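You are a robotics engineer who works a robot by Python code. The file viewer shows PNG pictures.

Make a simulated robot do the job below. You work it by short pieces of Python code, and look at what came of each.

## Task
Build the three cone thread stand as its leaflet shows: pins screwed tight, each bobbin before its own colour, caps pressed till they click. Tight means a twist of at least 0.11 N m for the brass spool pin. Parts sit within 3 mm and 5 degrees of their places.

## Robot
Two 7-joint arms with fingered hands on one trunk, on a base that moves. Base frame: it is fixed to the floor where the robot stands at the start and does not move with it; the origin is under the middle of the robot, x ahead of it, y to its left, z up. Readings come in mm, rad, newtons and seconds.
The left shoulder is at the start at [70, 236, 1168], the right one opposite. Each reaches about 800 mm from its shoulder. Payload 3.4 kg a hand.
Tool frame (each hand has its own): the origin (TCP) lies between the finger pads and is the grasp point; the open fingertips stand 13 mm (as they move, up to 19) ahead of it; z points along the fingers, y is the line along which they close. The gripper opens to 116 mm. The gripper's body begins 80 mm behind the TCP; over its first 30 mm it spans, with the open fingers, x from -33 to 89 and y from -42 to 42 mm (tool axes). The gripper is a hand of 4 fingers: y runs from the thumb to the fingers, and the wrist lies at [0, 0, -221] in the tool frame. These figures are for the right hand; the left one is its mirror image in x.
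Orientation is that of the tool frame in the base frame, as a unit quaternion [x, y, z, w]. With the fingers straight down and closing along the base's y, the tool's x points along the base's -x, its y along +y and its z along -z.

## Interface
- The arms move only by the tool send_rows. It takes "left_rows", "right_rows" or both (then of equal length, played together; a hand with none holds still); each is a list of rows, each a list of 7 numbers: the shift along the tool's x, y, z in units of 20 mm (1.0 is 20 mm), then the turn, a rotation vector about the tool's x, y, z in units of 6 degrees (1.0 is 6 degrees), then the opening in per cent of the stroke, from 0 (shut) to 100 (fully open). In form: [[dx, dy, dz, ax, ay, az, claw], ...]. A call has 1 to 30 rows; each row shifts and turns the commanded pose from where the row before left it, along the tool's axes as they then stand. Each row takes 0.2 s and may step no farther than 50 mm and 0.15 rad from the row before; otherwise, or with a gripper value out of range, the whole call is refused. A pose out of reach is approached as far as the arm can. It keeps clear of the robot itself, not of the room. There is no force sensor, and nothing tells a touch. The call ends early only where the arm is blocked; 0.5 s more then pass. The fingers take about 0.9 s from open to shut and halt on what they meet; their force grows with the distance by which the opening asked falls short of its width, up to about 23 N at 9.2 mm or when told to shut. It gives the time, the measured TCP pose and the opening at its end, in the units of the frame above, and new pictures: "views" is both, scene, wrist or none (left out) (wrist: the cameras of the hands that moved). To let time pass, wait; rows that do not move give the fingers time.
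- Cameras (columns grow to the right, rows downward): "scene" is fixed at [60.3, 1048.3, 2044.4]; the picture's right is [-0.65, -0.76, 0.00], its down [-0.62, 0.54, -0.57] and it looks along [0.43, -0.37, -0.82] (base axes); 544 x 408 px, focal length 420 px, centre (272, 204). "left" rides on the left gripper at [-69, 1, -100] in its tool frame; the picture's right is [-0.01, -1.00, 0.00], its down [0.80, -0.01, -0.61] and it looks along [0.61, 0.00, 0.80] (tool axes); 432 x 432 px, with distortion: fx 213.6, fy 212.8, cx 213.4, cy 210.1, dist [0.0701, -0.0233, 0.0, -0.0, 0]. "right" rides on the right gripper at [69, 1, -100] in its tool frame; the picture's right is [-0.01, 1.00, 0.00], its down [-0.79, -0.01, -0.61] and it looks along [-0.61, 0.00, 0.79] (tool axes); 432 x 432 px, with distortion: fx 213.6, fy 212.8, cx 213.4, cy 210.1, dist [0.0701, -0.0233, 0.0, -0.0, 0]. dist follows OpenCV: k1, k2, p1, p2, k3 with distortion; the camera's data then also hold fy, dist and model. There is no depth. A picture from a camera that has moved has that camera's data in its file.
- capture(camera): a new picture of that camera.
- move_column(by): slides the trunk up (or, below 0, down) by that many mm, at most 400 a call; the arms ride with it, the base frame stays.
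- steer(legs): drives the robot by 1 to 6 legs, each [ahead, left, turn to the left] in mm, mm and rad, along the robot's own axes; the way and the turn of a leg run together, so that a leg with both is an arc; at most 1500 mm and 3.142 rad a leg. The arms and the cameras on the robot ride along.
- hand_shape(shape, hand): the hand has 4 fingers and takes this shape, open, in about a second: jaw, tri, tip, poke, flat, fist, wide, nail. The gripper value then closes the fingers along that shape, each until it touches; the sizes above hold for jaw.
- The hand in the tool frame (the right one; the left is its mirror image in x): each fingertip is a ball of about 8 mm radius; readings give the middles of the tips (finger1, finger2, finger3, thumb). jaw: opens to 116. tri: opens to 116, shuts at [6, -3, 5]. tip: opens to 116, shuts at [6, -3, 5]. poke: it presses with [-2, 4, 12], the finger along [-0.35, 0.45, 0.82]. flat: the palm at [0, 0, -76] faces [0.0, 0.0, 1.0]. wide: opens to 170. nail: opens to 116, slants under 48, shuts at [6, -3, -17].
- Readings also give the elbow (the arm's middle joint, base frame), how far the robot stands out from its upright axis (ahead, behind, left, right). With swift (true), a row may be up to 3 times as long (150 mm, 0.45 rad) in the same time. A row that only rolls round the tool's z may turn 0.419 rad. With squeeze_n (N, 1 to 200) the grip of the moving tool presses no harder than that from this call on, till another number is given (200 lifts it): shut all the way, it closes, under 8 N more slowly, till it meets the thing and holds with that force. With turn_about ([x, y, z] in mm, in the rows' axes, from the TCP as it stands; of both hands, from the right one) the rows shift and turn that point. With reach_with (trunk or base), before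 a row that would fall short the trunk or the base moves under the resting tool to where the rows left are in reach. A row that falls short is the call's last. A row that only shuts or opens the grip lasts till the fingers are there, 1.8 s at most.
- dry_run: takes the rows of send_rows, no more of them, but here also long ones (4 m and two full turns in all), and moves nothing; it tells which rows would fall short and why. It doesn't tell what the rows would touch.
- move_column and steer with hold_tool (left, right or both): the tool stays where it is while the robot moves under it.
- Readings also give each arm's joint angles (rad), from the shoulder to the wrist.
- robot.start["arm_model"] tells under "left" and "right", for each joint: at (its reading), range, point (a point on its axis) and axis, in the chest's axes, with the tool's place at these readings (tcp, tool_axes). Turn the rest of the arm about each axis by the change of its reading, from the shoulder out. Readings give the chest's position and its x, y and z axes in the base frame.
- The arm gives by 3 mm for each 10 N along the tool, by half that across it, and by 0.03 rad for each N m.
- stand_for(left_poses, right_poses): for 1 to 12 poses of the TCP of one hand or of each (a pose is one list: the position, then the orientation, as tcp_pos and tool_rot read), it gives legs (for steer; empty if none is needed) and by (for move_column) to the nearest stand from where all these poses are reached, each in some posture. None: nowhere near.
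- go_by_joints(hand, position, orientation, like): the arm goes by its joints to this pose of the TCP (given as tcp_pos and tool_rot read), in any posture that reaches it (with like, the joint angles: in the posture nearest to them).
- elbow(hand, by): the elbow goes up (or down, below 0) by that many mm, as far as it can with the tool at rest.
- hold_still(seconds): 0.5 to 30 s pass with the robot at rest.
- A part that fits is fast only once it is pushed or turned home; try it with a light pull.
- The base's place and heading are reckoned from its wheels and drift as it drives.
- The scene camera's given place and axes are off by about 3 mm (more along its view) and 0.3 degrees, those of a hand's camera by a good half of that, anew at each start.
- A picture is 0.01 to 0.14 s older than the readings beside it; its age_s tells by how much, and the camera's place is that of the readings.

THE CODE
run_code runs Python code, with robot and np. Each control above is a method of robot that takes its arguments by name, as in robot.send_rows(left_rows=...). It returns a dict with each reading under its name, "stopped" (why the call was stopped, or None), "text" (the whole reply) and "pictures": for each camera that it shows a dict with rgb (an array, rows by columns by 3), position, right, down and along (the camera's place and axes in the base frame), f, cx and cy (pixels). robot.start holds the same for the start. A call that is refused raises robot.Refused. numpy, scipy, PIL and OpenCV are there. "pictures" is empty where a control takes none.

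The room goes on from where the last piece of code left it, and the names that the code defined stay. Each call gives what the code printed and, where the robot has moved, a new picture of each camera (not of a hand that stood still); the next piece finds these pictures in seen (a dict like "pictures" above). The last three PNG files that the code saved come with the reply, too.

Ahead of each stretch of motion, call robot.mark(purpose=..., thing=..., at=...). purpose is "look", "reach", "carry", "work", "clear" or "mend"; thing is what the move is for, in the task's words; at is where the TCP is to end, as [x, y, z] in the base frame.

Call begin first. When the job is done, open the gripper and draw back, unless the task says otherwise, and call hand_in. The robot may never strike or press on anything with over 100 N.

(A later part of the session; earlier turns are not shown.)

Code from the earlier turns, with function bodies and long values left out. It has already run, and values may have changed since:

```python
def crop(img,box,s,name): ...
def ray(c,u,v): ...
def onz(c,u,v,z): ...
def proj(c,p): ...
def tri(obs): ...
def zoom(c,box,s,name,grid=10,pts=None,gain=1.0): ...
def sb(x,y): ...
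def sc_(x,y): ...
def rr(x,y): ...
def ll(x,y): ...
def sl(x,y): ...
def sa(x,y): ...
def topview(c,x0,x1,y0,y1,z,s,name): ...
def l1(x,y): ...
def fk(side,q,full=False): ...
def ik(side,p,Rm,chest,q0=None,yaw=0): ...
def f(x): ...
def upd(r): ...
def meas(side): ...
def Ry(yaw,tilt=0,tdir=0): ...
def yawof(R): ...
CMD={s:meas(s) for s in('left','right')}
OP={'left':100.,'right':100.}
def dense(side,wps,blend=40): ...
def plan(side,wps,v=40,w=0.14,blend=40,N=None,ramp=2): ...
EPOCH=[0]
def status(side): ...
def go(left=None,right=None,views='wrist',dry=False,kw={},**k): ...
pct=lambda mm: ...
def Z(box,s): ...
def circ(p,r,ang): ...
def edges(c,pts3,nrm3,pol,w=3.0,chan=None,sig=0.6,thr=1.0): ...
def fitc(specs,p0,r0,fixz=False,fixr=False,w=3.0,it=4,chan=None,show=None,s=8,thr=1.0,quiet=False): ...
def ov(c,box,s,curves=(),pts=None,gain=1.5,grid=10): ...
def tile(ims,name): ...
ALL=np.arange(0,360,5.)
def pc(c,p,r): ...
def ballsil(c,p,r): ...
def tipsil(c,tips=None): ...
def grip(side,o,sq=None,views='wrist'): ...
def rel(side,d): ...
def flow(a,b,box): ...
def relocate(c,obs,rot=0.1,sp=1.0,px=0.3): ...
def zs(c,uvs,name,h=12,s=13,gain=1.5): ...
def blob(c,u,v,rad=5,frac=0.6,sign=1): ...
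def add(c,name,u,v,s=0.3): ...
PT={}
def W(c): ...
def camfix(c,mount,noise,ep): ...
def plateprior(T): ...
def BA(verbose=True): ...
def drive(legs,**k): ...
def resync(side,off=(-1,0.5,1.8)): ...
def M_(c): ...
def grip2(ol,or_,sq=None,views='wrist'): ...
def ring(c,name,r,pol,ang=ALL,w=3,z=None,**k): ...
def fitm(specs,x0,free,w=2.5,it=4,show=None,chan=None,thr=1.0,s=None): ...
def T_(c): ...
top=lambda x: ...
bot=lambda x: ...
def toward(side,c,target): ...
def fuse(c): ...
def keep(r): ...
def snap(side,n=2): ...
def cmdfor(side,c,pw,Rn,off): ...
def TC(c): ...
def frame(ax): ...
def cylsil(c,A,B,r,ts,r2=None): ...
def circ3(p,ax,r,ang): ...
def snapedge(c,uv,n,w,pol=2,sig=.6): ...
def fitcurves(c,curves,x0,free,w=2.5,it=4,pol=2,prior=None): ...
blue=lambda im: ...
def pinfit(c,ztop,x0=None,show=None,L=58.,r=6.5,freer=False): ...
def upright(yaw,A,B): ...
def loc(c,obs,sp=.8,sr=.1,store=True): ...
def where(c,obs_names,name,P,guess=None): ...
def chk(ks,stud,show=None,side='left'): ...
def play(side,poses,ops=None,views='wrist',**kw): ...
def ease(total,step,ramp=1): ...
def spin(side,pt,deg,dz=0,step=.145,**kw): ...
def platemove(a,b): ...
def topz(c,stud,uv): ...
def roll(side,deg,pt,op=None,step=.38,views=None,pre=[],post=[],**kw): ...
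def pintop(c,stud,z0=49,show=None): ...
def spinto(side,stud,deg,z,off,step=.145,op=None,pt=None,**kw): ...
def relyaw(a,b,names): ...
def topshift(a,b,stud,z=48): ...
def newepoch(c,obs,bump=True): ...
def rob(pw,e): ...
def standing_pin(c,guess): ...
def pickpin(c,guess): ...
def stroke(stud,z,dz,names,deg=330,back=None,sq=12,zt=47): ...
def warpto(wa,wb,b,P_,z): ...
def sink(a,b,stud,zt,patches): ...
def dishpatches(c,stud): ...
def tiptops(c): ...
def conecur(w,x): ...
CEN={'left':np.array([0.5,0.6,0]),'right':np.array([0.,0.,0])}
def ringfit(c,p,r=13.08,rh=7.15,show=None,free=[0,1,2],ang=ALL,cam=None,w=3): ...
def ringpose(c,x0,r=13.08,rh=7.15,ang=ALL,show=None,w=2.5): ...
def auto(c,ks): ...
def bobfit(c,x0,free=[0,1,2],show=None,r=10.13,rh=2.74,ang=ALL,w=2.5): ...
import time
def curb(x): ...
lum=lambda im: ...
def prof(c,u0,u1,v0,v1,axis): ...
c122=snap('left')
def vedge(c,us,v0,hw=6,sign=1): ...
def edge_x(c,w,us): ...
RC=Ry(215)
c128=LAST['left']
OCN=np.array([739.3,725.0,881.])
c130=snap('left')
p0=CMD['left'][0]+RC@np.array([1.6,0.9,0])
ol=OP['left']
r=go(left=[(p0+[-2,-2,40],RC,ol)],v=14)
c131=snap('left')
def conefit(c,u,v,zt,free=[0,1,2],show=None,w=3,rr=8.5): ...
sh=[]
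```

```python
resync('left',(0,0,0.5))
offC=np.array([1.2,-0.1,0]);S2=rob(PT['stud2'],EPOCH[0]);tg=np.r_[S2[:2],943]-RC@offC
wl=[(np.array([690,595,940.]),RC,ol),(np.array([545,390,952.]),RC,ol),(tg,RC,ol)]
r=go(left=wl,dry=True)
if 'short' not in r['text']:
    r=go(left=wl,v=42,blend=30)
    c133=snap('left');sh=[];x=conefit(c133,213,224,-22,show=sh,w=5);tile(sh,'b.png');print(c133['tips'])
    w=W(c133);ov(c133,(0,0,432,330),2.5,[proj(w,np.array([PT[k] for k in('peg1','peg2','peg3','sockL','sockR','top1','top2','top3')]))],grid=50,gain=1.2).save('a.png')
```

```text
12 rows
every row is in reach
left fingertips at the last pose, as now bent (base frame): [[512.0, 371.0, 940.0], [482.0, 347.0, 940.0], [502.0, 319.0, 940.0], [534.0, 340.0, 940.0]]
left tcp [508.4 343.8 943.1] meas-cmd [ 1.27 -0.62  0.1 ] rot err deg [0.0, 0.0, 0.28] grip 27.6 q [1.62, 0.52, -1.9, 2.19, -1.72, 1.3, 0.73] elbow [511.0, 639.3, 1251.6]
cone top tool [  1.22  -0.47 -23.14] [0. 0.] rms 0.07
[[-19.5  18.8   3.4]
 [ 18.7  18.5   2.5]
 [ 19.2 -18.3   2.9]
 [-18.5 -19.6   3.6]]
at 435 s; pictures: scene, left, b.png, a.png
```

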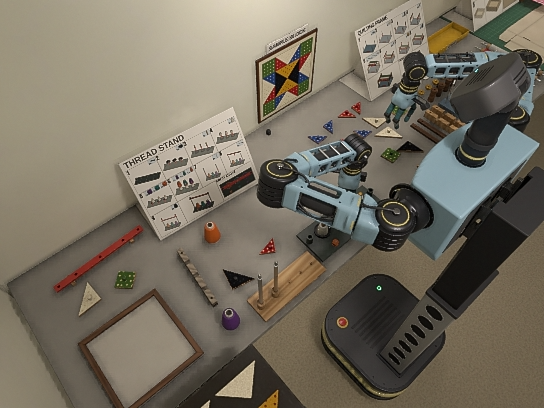

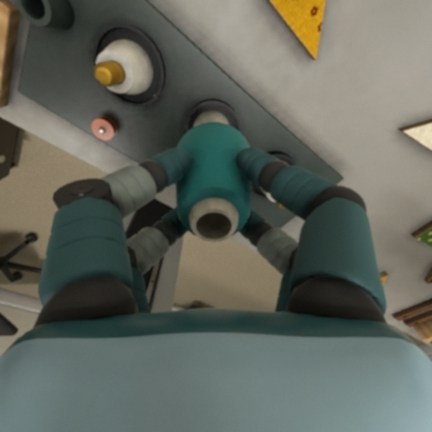

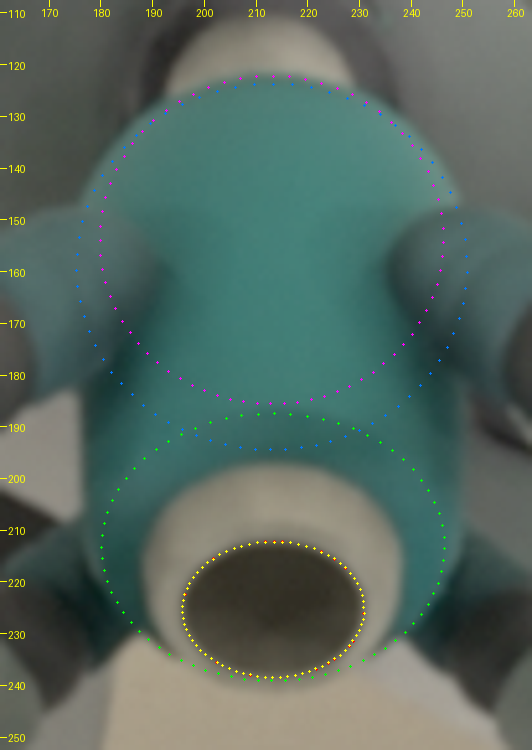

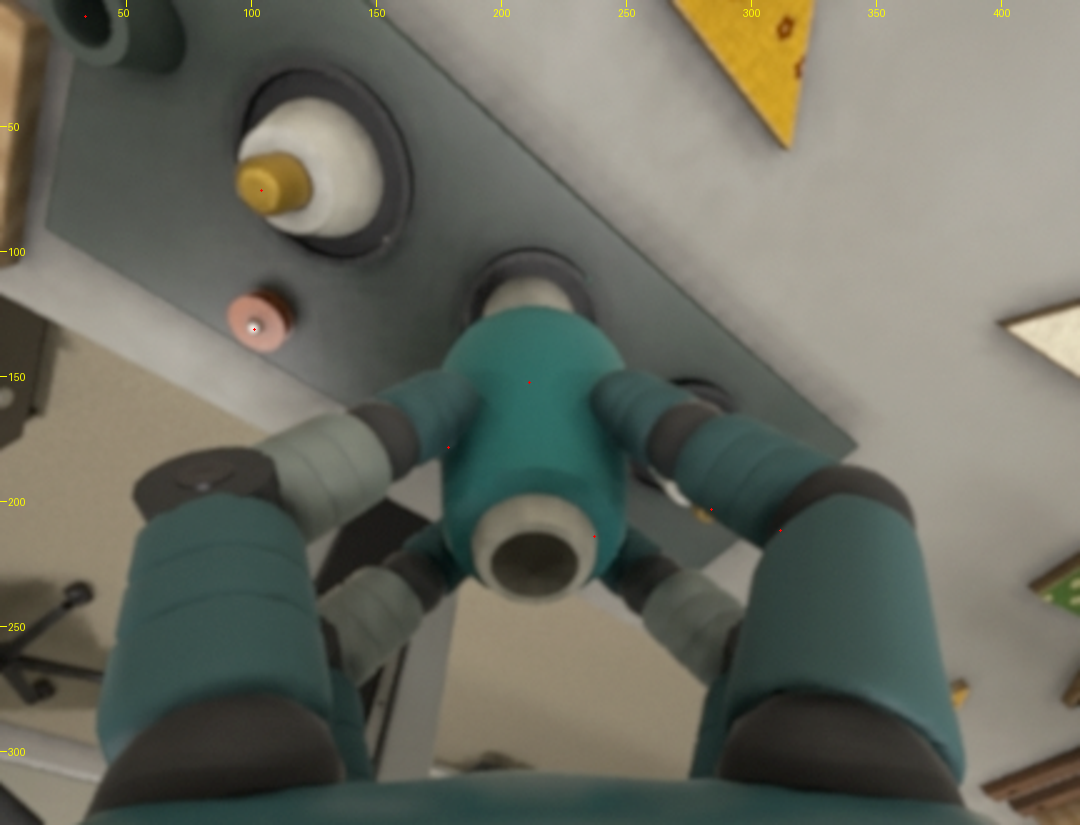

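```python
ob=auto(c133,['peg1','sockL','top1']);ob['top1']=(*ob['top1'][:2],1.5);ob['sockL']=(*ob['sockL'][:2],.8)
w=loc(c133,ob,store=False)
cc=w['tcp']+w['R']@np.array([1.0,-0.4,30]);d=PT['stud2']-cc;d[2]=0;print(w['tcp'],d)
p0=CMD['left'][0].copy();dz=881-w['tcp'][2]
robot.mark(purpose='carry',thing='teal cone',at=[507,344,877])
r=go(left=[(p0+d+[0,0,-10],RC,ol),(p0+d+[0,0,dz],RC,ol)],v=12,blend=5)
c134=snap('left');x=conefit(c134,213,225,-23);w=W(c134);print(w['tcp'],w['tcp']+w['R']@x[:3])
```

```text
loc [-0.25 -0.32 -0.48 -0.02  0.    0.01] res {'peg1': [-0.0, -0.1], 'sockL': [0.3, 0.5], 'top1': [0.1, -0.0]}
[508.82 343.84 943.06] [-1.3   1.03  0.  ]
left tcp [506.7 344.3 881.2] meas-cmd [ 0.87 -1.15  0.26] rot err deg [0.0, 0.0, 0.28] grip 28.8 q [1.5, 0.48, -2.0, 2.11, -1.88, 1.21, 0.74] elbow [514.2, 629.3, 1217.5]
cone top tool [  1.93  -0.39 -22.76] [0. 0.] rms 0.11
[507.09 345.24 880.99] [505.75 343.83 903.75]
at 437 s; pictures: scene, left
```

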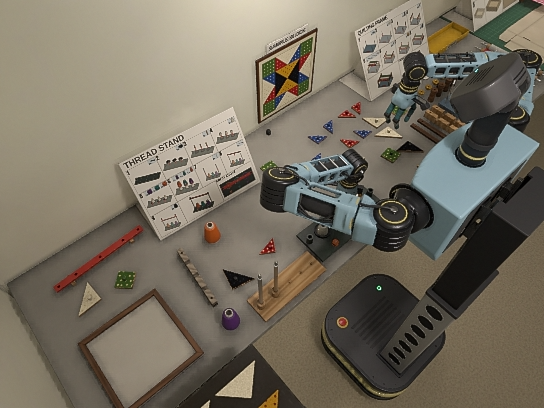

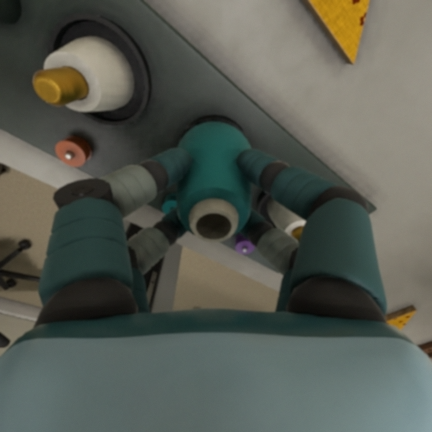

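```python
r=go(left=[(rel('left',(0.3,0,-6)),RC,ol)],v=4)
c135=snap('left');x=conefit(c135,213,226,-23);w=W(c135);print(w['tcp'],w['tcp']+w['R']@x[:3])
```

```text
left tcp [506.5 343.7 879.4] meas-cmd [ 0.37 -1.75  4.46] rot err deg [-0.01, -0.36, 0.17] grip 28.6 q [1.5, 0.47, -2.02, 2.1, -1.89, 1.2, 0.75] elbow [512.1, 627.4, 1219.9]
cone top tool [  3.79  -0.76 -22.78] [0. 0.] rms 0.22
[506.54 343.68 879.21] [503.78 340.86 901.98]
at 438 s; pictures: scene
```

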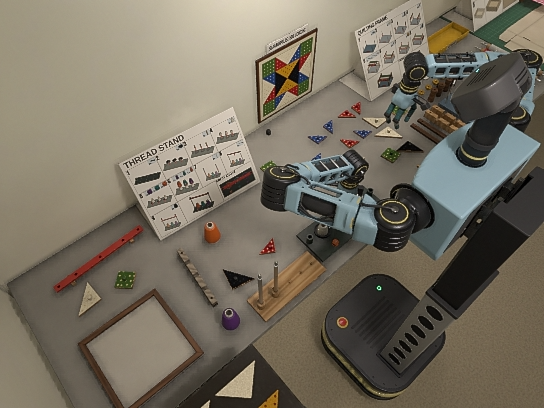

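```python
sh=[];x=conefit(c135,213,228,-24,free=[0,1,2,3,4],show=sh);conefit(c134,213,226,-23,free=[0,1,2,3,4],show=sh)
tile([ov(c135,(160,100,270,255),6,gain=1.7),ov(c134,(160,100,270,255),6,gain=1.7)],'a.png');tile(sh,'b.png');print(c135['tips'],c134['tips'])
```

```text
cone top tool [  2.55  -0.74 -24.17] [-2.4  0.1] rms 0.07
cone top tool [  1.44  -0.38 -23.32] [-1.1 -0.1] rms 0.07
[[-19.1  17.8   3. ]
 [ 19.2  17.1   3.1]
 [ 19.4 -17.9   3. ]
 [-19.1 -20.    2.9]] [[-19.5  18.8   3.4]
 [ 18.3  17.2   3.6]
 [ 19.3 -19.3   2.5]
 [-19.1 -20.    2.9]]
at 438 s; pictures: a.png, b.png
```

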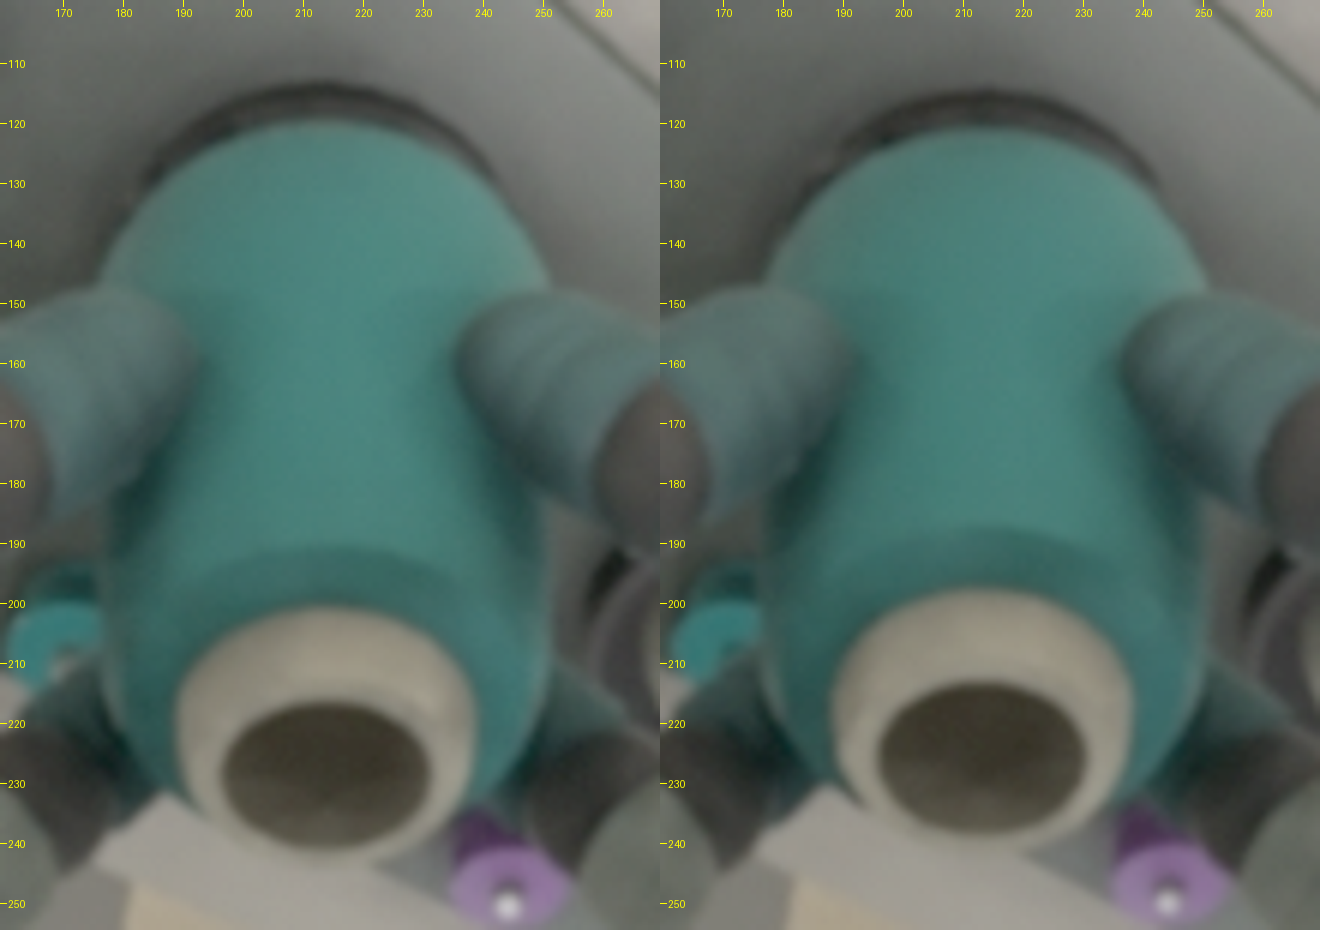

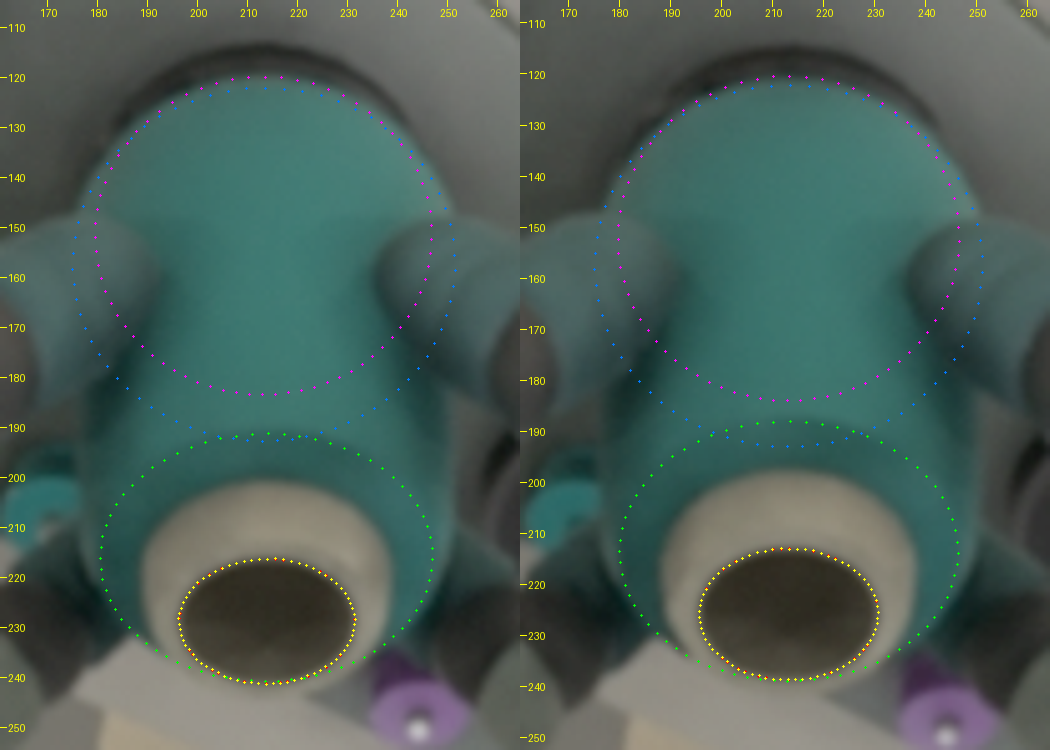

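```python
robot.mark(purpose='clear',thing='teal cone',at=[507,344,935])
r=go(left=[(rel('left',(0,0,4)),RC,pct(50))],v=4,views=None)
r=go(left=[(rel('left',(0,0,52)),RC,pct(54))],v=25)
c136=snap('left');w=W(c136)
ob=auto(c136,['peg1','sockL','top1']);ob['top1']=(*ob['top1'][:2],1.5);ob['sockL']=(*ob['sockL'][:2],.8);w=loc(c136,ob,store=False)
u,v=proj(w,[507,344.5,902]);sh=[];x=conefit(c136,u,v,w['tcp'][2]-902,show=sh,w=5);x2=conefit(c136,u,v,w['tcp'][2]-902,free=[0,1,2,3,4],show=sh,w=5);tile(sh,'a.png')
print(w['tcp'],w['tcp']+w['R']@x[:3],w['tcp']+w['R']@x2[:3],PT['stud2'])
```

```text
left tcp [506.1 345.  877.8] meas-cmd [-0.03 -0.45 -1.14] rot err deg [0.07, 0.14, 0.38] grip 50.1 q [1.5, 0.47, -2.02, 2.1, -1.88, 1.2, 0.75] elbow [514.8, 628.0, 1219.7]
left tcp [505.7 344.3 931.2] meas-cmd [-0.43 -1.15  0.26] rot err deg [0.0, 0.0, 0.38] grip 52.6 q [1.59, 0.52, -1.92, 2.18, -1.76, 1.28, 0.74] elbow [511.5, 637.2, 1242.6]
loc [ 1.01  0.09 -0.43 -0.01 -0.03 -0.03] res {'peg1': [0.0, -0.1], 'sockL': [0.1, -0.2], 'top1': [0.2, 0.0]}
cone top tool [ 3.35 -1.12 36.69] [0. 0.] rms 0.08
cone top tool [ 3.39 -1.12 36.8 ] [0.3 0.6] rms 0.08
[507.18 344.87 930.03] [505.12 341.99 893.34] [505.09 341.97 893.23] [506.92 343.92 828.4 ]
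at 441 s; pictures: scene, left, a.png
```

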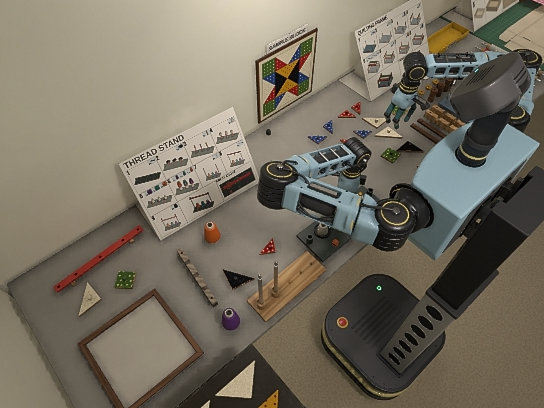

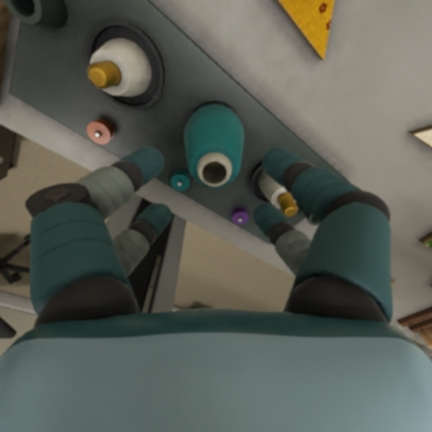

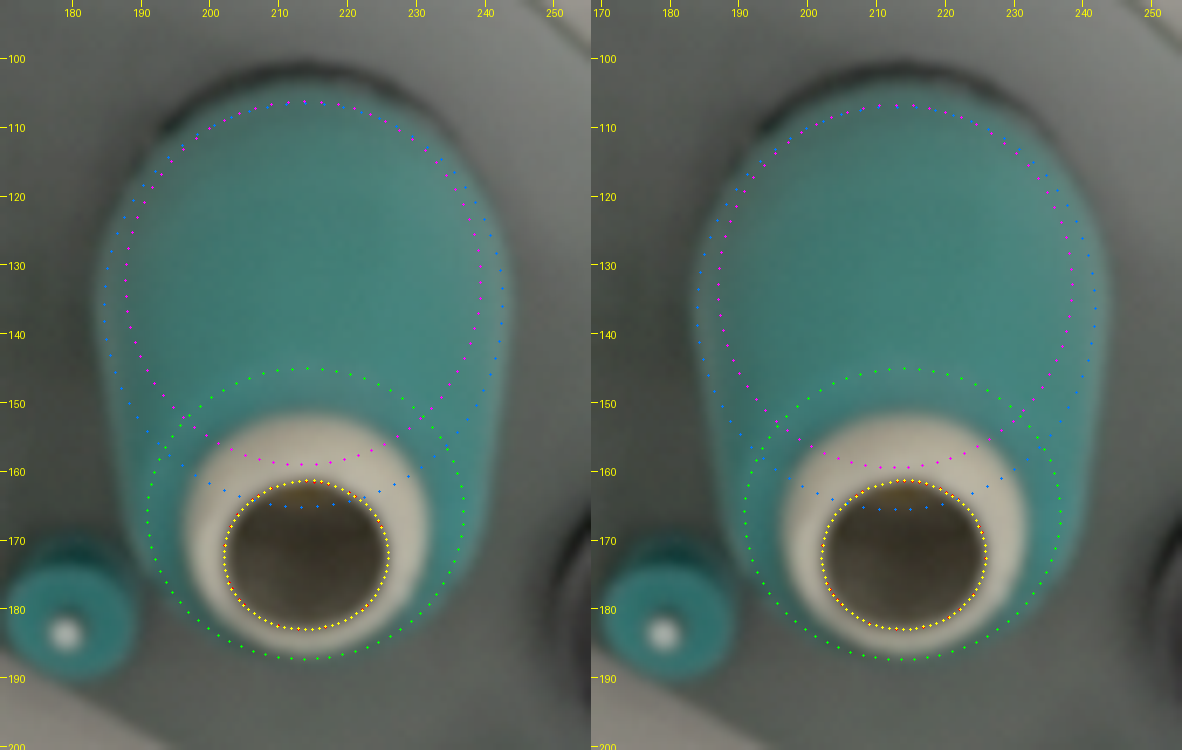

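```python
resync('left',(0,0,0.5))
pl=np.r_[OCN[:2],848.5]-RC@CEN['left']
wl=[(np.array([560,420,938.]),RC,pct(54)),(np.r_[pl[:2]-[8,12],925],RC,pct(56)),(pl+[0,0,45],RC,pct(56)),(pl,RC,pct(54))]
r=go(left=wl,dry=True)
if 'short' not in r['text']:
    robot.mark(purpose='reach',thing='orange cone',at=[float(x) for x in pl])
    r=go(left=wl,v=38,blend=25)
    c137=snap('left');m=M_(c137);u,v=proj(m,OCN);sh=[];x=conefit(c137,u,v,m['tcp'][2]-880.7,show=sh,w=6);tile(sh,'a.png')
```

```text
15 rows
every row is in reach
left fingertips at the last pose, as now bent (base frame): [[739.0, 763.0, 845.0], [708.0, 742.0, 844.0], [747.0, 686.0, 844.0], [778.0, 707.0, 844.0]]
left tcp [743.1 724.7 849.3] meas-cmd [ 3.05 -0.1   0.8 ] rot err deg [-0.03, 0.11, -0.2] grip 54.5 q [1.37, 0.81, -1.9, 0.86, -1.36, 1.13, -0.94] elbow [463.4, 705.4, 1198.8]
cone top tool [ -2.69   1.92 -38.97] [0. 0.] rms 0.45
at 445 s; pictures: scene, left, a.png
```

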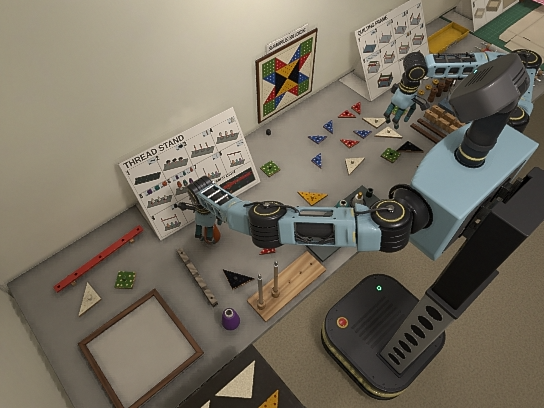

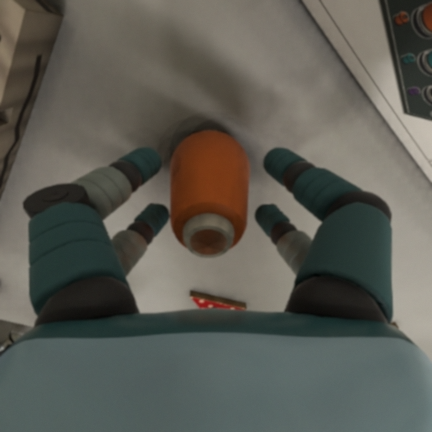

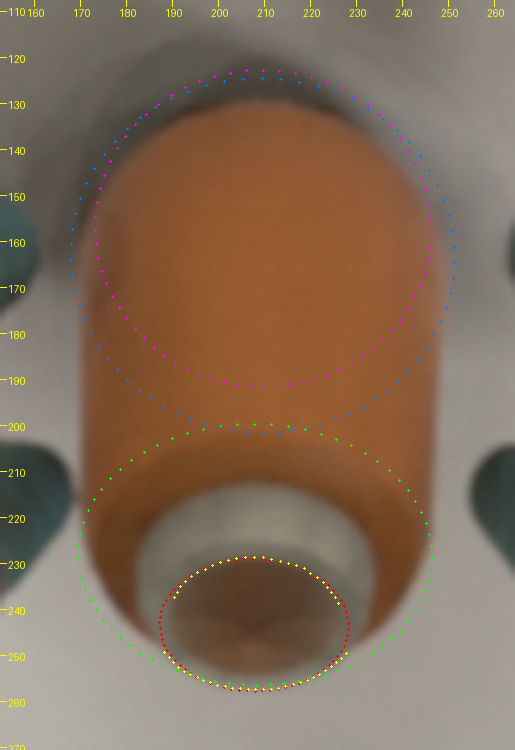

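```python
t=TC(c137);zt=m['tcp'][2]-880.7;o_,d_=ray(t,208,228.5);q=o_+d_*(zt-o_[2])/d_[2]+[8.5,0,0];print(q,m['tcp']+m['R']@q)
sh_=np.r_[q[:2]-[1.0,0.3],0]*0.75;print(sh_)
p0=CMD['left'][0]+RC@sh_
r=go(left=[(p0,RC,pct(46))],v=10,views=None)
r=grip('left',pct(20),sq=14,views=None);time.sleep(.6);ol=OP['left']
robot.mark(purpose='carry',thing='orange cone',at=[508,432,874])
r=go(left=[(p0+[-4,-4,40],RC,ol)],v=14)
c138=snap('left');sh=[];x=conefit(c138,213,231,-27,show=sh,w=5);tile(sh,'a.png');print(c138['tips'])
```

```text
[  3.88   1.95 -31.41] [739.08 723.76 880.71]
[2.16 1.23 0.  ]
left tcp [739.2 723.5 848.8] meas-cmd [ 1.63 -1.07  0.3 ] rot err deg [-0.18, 0.18, -0.2] grip 44.7 q [1.38, 0.82, -1.9, 0.88, -1.36, 1.12, -0.92] elbow [463.2, 704.3, 1196.2]
left tcp [739.1 723.8 848.7] meas-cmd [ 1.53 -0.77  0.2 ] rot err deg [-0.18, 0.18, -0.2] grip 29.9 q [1.38, 0.82, -1.9, 0.88, -1.36, 1.12, -0.92] elbow [459.6, 707.7, 1193.9]
left tcp [735.6 720.8 889.7] meas-cmd [2.03 0.23 1.2 ] rot err deg [-0.03, 0.11, -0.2] grip 29.7 q [1.51, 0.9, -1.97, 1.04, -1.37, 1.17, -0.86] elbow [450.8, 724.7, 1224.3]
cone top tool [ 10.9    0.07 -20.17] [0. 0.] rms 0.51
[[-18.9  21.    4. ]
 [ 19.6  20.5   4. ]
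 [ 19.6 -20.1   3.6]
 [-18.2 -19.1   3.8]]
at 449 s; pictures: scene, left, a.png
```

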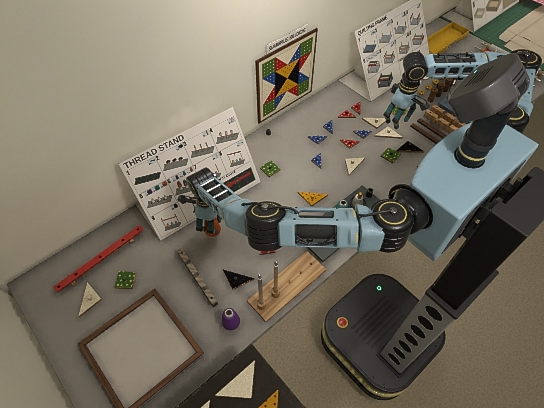

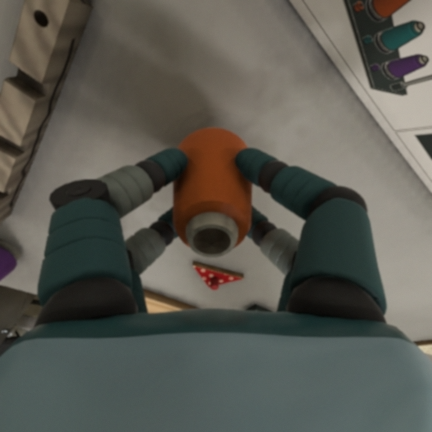

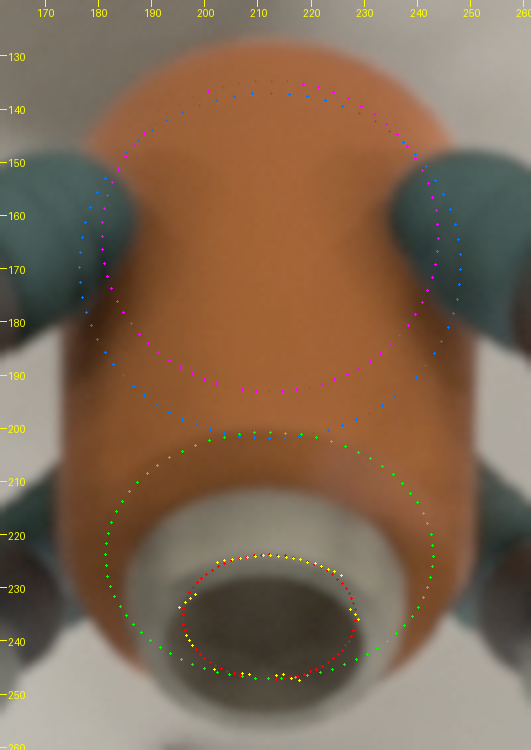

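```python
x=conefit(c138,211.5,240.5,-32,free=[0,1,2,3,4]);xO=x
S1=rob(PT['stud1'],EPOCH[0]);tg=np.r_[S1[:2],935]-RC@np.array([0.8,0.3,0])
wl=[(np.array([715,690,932.]),RC,ol),(np.array([550,480,944.]),RC,ol),(tg,RC,ol)]
r=go(left=wl,dry=True)
if 'short' not in r['text']:
    r=go(left=wl,v=42,blend=30)
    c139=snap('left');sh=[];x=conefit(c139,211.5,240,-32,free=[0,1,2,3,4],show=sh,w=4);tile(sh,'b.png');print(c139['tips'])
    w=W(c139);ov(c139,(0,0,432,330),2.5,[proj(w,np.array([PT[k] for k in('peg1','peg2','peg3','sockL','sockR','top1','top3')]))],grid=50,gain=1.2).save('a.png')
```

```text
cone top tool [  2.34   0.48 -32.47] [-0.8 -0.4] rms 0.08
12 rows
every row is in reach
left fingertips at the last pose, as now bent (base frame): [[513.0, 461.0, 931.0], [482.0, 438.0, 931.0], [506.0, 405.0, 931.0], [536.0, 428.0, 932.0]]
left tcp [510.1 433.6 934.5] meas-cmd [ 1.93  1.99 -0.5 ] rot err deg [-0.03, 0.11, -0.2] grip 28.3 q [1.66, 0.87, -2.0, 2.34, -1.79, 1.27, 0.53] elbow [456.3, 718.5, 1252.7]
cone top tool [  1.72  -0.55 -29.88] [-0.3  0.8] rms 0.08
[[-18.8  19.9   2.4]
 [ 19.3  19.3   2.6]
 [ 19.2 -19.8   2.8]
 [-19.3 -19.    5.6]]
at 453 s; pictures: scene, left, b.png, a.png
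```

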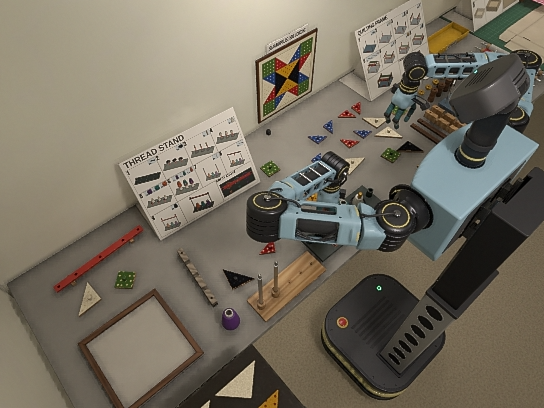

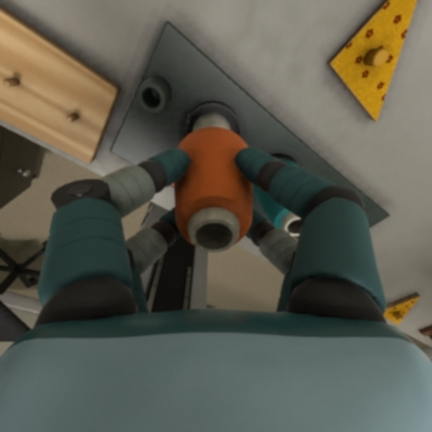

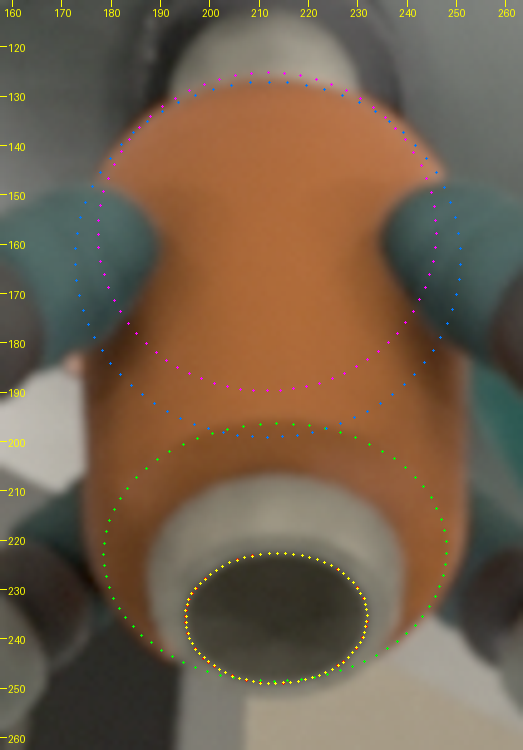

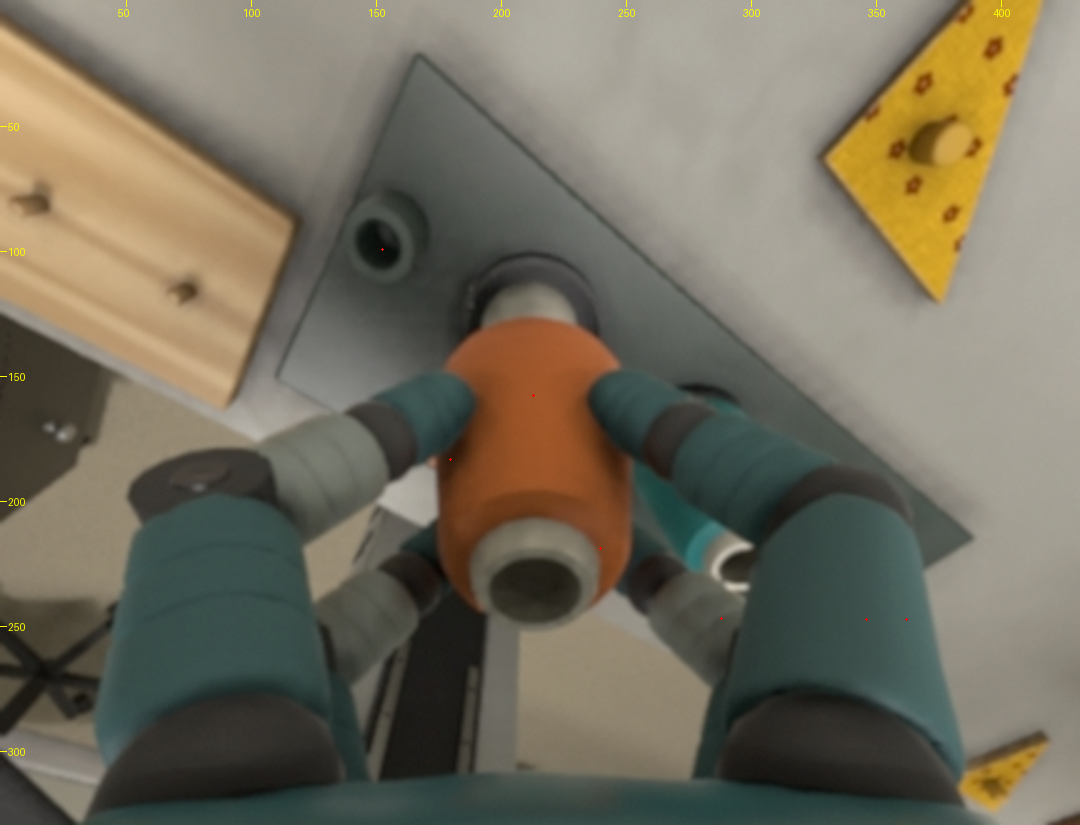

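```python
ob=auto(c139,['sockL']);w=loc(c139,ob,store=False)
cc=w['tcp']+w['R']@np.array([1.7,0.1,40]);d=PT['stud1']-cc;d[2]=0;print(w['tcp'],d)
p0=CMD['left'][0].copy();dz=(820+52.8)-w['tcp'][2]
robot.mark(purpose='carry',thing='orange cone',at=[508,432,870])
r=go(left=[(p0+d+[0,0,-8],RC,ol),(p0+d+[0,0,dz],RC,ol)],v=12,blend=5)
c140=snap('left');x=conefit(c140,213,236,-30,free=[0,1,2,3,4]);ob=auto(c140,['sockL']);w=loc(c140,ob,store=False);print(w['tcp'],w['tcp']+w['R']@x[:3],PT['stud1'])
```

```text
loc [-0.28 -1.42 -0.07 -0.04  0.01  0.  ] res {'sockL': [0.1, 0.1]}
[509.52 431.92 934.24] [-0.06  0.7   0.  ]
left tcp [510.  433.5 874.5] meas-cmd [1.89 1.19 0.94] rot err deg [-0.03, 0.11, -0.2] grip 28.3 q [1.53, 0.82, -2.08, 2.25, -1.96, 1.18, 0.55] elbow [463.3, 706.4, 1222.4]
cone top tool [  2.06  -0.37 -29.85] [-0.3  0.3] rms 0.08
loc [ 0.24 -0.96 -0.24 -0.01 -0.   -0.  ] res {'sockL': [0.1, 0.0]}
[510.07 433.19 874.64] [508.63 431.71 904.49] [507.93 431.67 828.4 ]
at 455 s; pictures: scene, left
```

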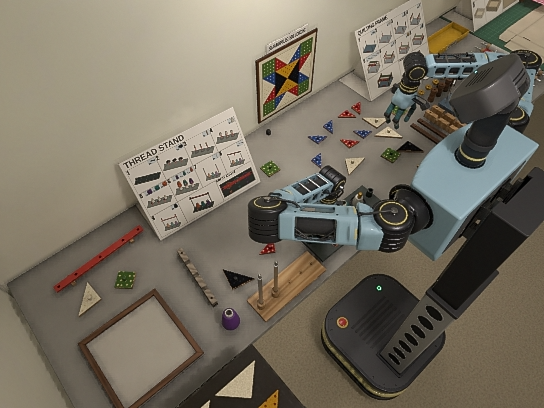

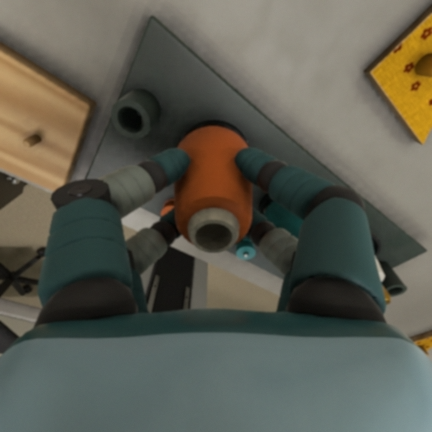

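```python
r=go(left=[(rel('left',(-0.5,0,-4.5)),RC,ol)],v=4,views=None)
robot.mark(purpose='clear',thing='orange cone',at=[508,432,935])
grip('left',pct(50),views=None)
r=go(left=[(rel('left',(0,0,62)),RC,pct(54))],v=25)
c141=snap('left');ob=auto(c141,['sockL']);w=loc(c141,ob,store=False)
u,v=proj(w,[508,431.7,899]);sh=[];x=conefit(c141,u,v,w['tcp'][2]-899,free=[0,1,2,3,4],show=sh,w=3,rr=8.15);tile(sh,'a.png')
print(w['tcp'],w['tcp']+w['R']@x[:3],PT['stud1'])
```

```text
left tcp [509.  432.3 872.9] meas-cmd [ 1.39 -0.01  3.84] rot err deg [0.1, -0.33, -0.31] grip 28.3 q [1.52, 0.81, -2.09, 2.24, -1.97, 1.17, 0.56] elbow [466.0, 705.2, 1223.7]
left tcp [507.7 433.6 870. ] meas-cmd [0.09 1.29 0.94] rot err deg [0.0, 0.0, -0.2] grip 50.7 q [1.52, 0.81, -2.1, 2.23, -1.97, 1.16, 0.55] elbow [467.0, 708.7, 1222.9]
left tcp [509.4 433.4 932. ] meas-cmd [1.79 1.09 0.94] rot err deg [0.0, 0.0, -0.2] grip 52.8 q [1.64, 0.88, -2.0, 2.34, -1.81, 1.27, 0.52] elbow [457.8, 719.2, 1252.2]
loc [-0.66 -0.85  0.11 -0.02  0.02  0.01] res {'sockL': [0.0, 0.1]}
cone top tool [ 6.51  0.82 38.83] [-10.7   4. ] rms 0.49
[509.4  433.2  931.88] [503.56 430.13 893.05] [507.93 431.67 828.4 ]
at 459 s; pictures: scene, left, a.png
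```

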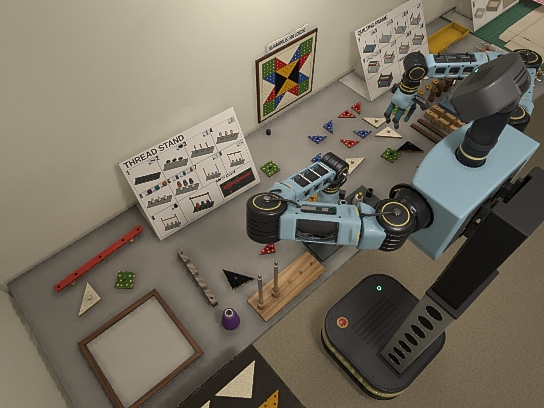

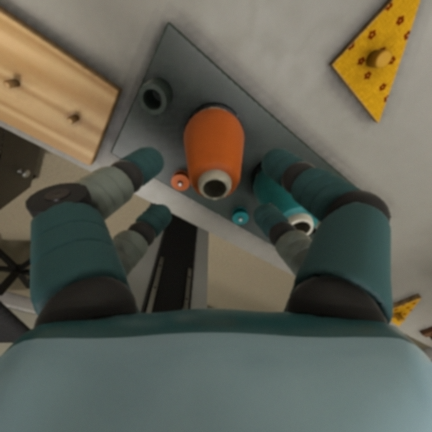

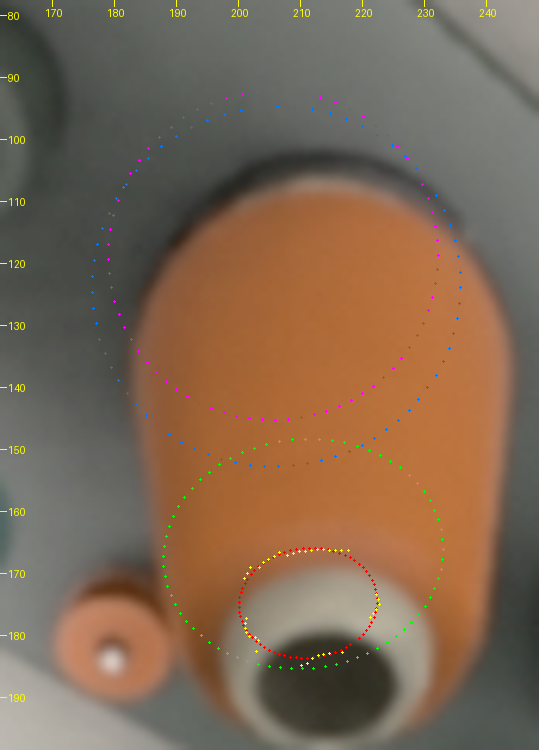

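```python
sh=[];x=conefit(c141,214,188,w['tcp'][2]-901,free=[0,1,2,3,4],show=sh,w=3,rr=8.15)
print(w['tcp']+w['R']@x[:3],w['R']@np.array([x[3],x[4],1]))
S=PT['stud1'];cur=[proj(w,circ([S[0],S[1],z],r_,ALL)) for z,r_ in((820,29),(820,26.3),(810,29))]
w6=W(c136);S_=PT['stud2'];cur6=[proj(w6,circ([S_[0],S_[1],z],r_,ALL)) for z,r_ in((820,29),(820,26.3),(810,29))]
tile([ov(c141,(175,92,255,212),7,cur,gain=2),ov(c136,(175,92,255,212),7,cur6,gain=2)],'a.png');tile(sh,'b.png')
S11=snap('scene',3);zoom(S11,(295,195,365,265),12,'c.png',gain=1.5)
```

```text
cone top tool [12.56 -1.4  30.34] [-9.6  0.5] rms 0.07
[499.87 424.85 901.55] [ 0.13  0.1  -1.  ]
at 459 s; pictures: a.png, b.png, c.png
```

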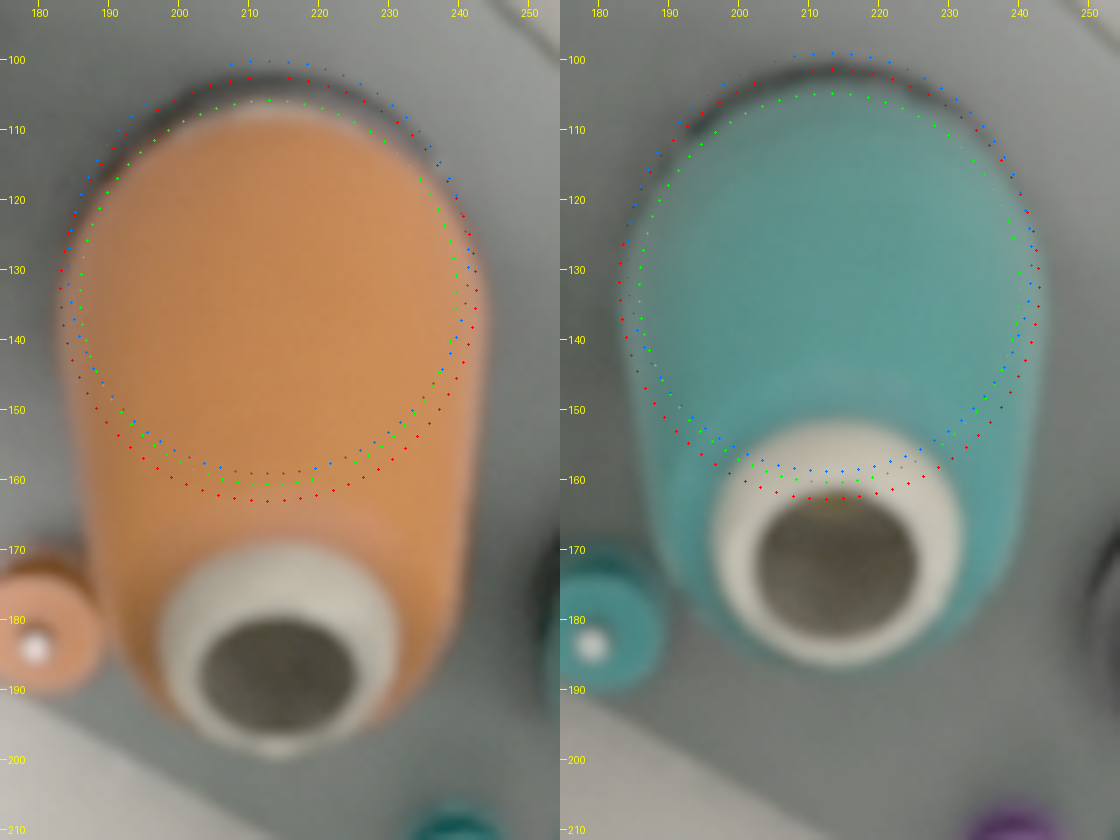

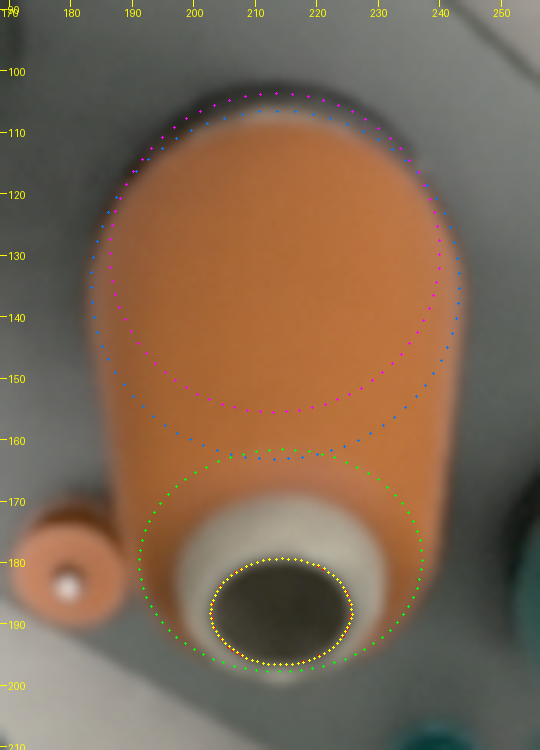

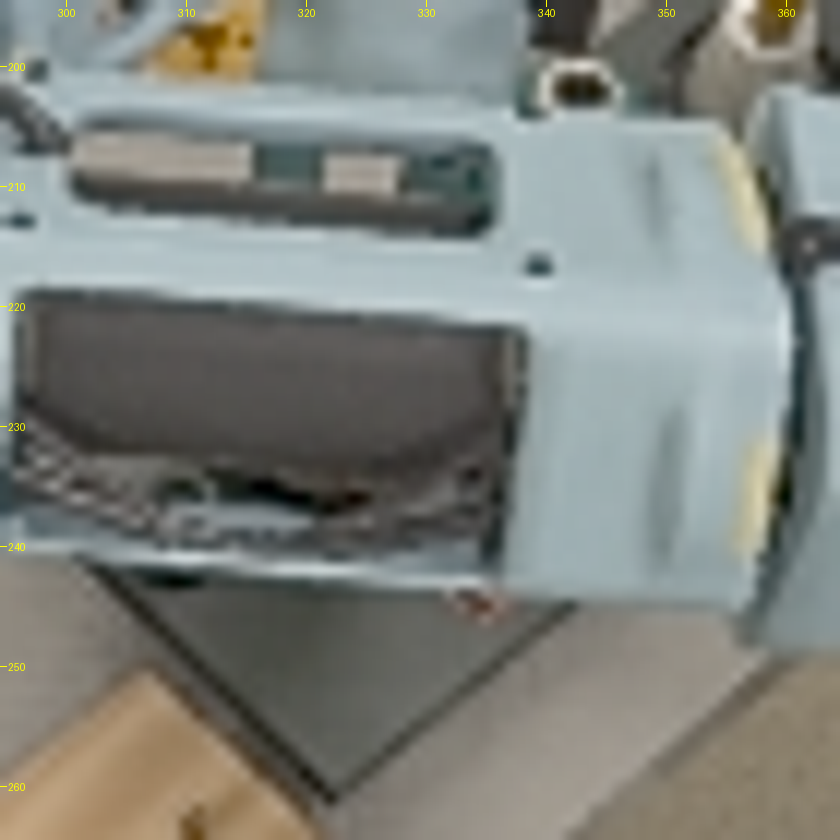

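```python
sh=[]
w1=W(c141);w9=W(c139);w6=W(c136);wS=W(S11)
for z in(895,899,903):
    p=onz(w6,214,172.1,z);print(z,p,[np.round(proj(k,p),1).tolist() for k in(w1,w9,wS)])
cs=lambda k:[proj(k,circ(onz(w6,214,172.1,z),8.4,ALL)) for z in(895,899,903)]
tile([ov(c141,(280,200,330,250),10,cs(w1),gain=1.5,grid=5),ov(c139,(270,200,320,250),10,cs(w9),gain=1.5,grid=5),ov(S11,(330,190,370,215),14,cs(wS)+[proj(wS,circ(PT['top3'],6.5,ALL))],gain=1.3,grid=5)],'a.png')
```

```text
895 [506.17 342.75 895.  ] [[297.0, 226.4], [295.0, 223.9], [344.4, 202.2]]
899 [507.82 343.98 899.  ] [[299.0, 227.7], [296.9, 225.2], [344.0, 201.4]]
903 [509.46 345.21 903.  ] [[301.2, 229.2], [299.0, 226.6], [343.5, 200.6]]
at 459 s; pictures: a.png
```

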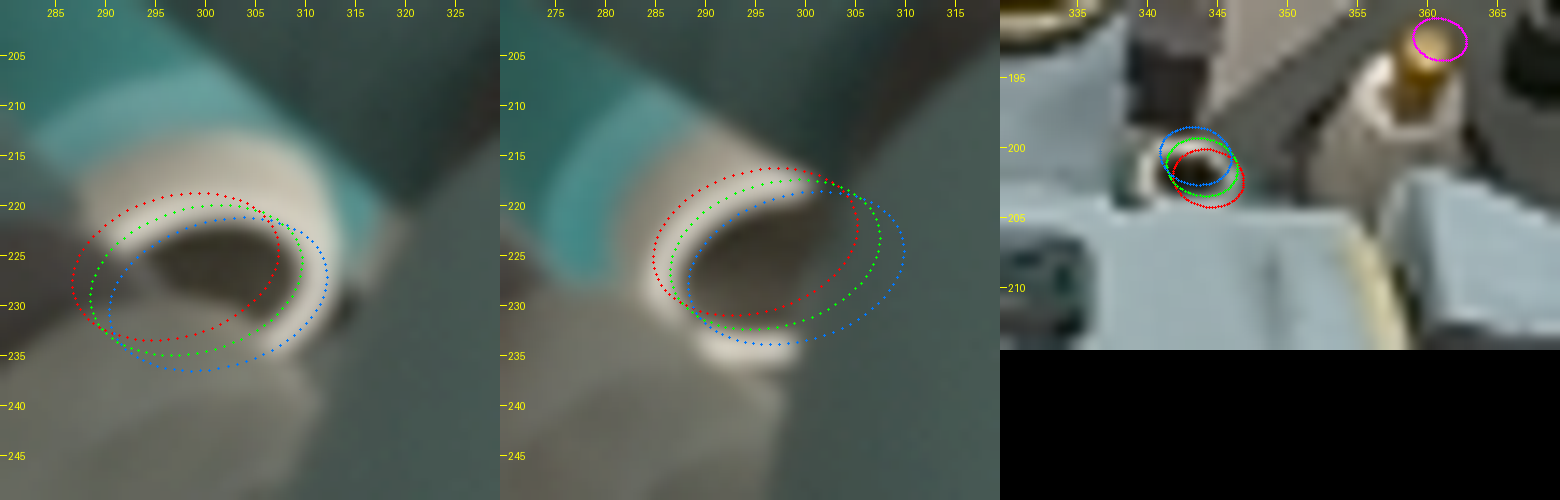

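```python
ims=[]
for c,k,box in((c136,'stud1',(80,15,180,115)),(c134,'stud1',(25,10,165,135)),(c122,'stud2',(165,0,265,80)),(c128,'stud3',(165,0,265,80))):
    w_=W(c)
    if c is c122 or c is c128:
        ob={kk:(*blob(c,*proj(w_,PT[kk]),7,.6),.3) for kk in(('peg1','peg2','peg3') if c is c122 else('peg2','peg3'))};w_=loc(c,ob,store=False)
    if c is c134:
        ob=auto(c,['peg1','top1']);w_=loc(c,ob,store=False)
    S=PT[k];cur=[proj(w_,circ([S[0],S[1],z],r_,ALL)) for z,r_ in((820.5,29),(820.5,26),(816,19.5))]
    ims.append(ov(c,box,700/(box[2]-box[0]),cur,gain=2.2))
tile(ims[:2],'a.png');tile(ims[2:],'b.png')
```

```text
loc [ 0.09 -0.76 -0.62 -0.01 -0.02 -0.01] res {'peg1': [0.0, -0.1], 'top1': [0.1, 0.1]}
loc [ 0.57 -0.35  0.19  0.   -0.01  0.03] res {'peg1': [-0.0, 0.1], 'peg2': [0.0, -0.0], 'peg3': [0.0, -0.1]}
loc [ 0.04  0.25 -0.83 -0.    0.    0.05] res {'peg2': [0.1, 0.1], 'peg3': [-0.2, -0.2]}
at 459 s; pictures: a.png, b.png
```

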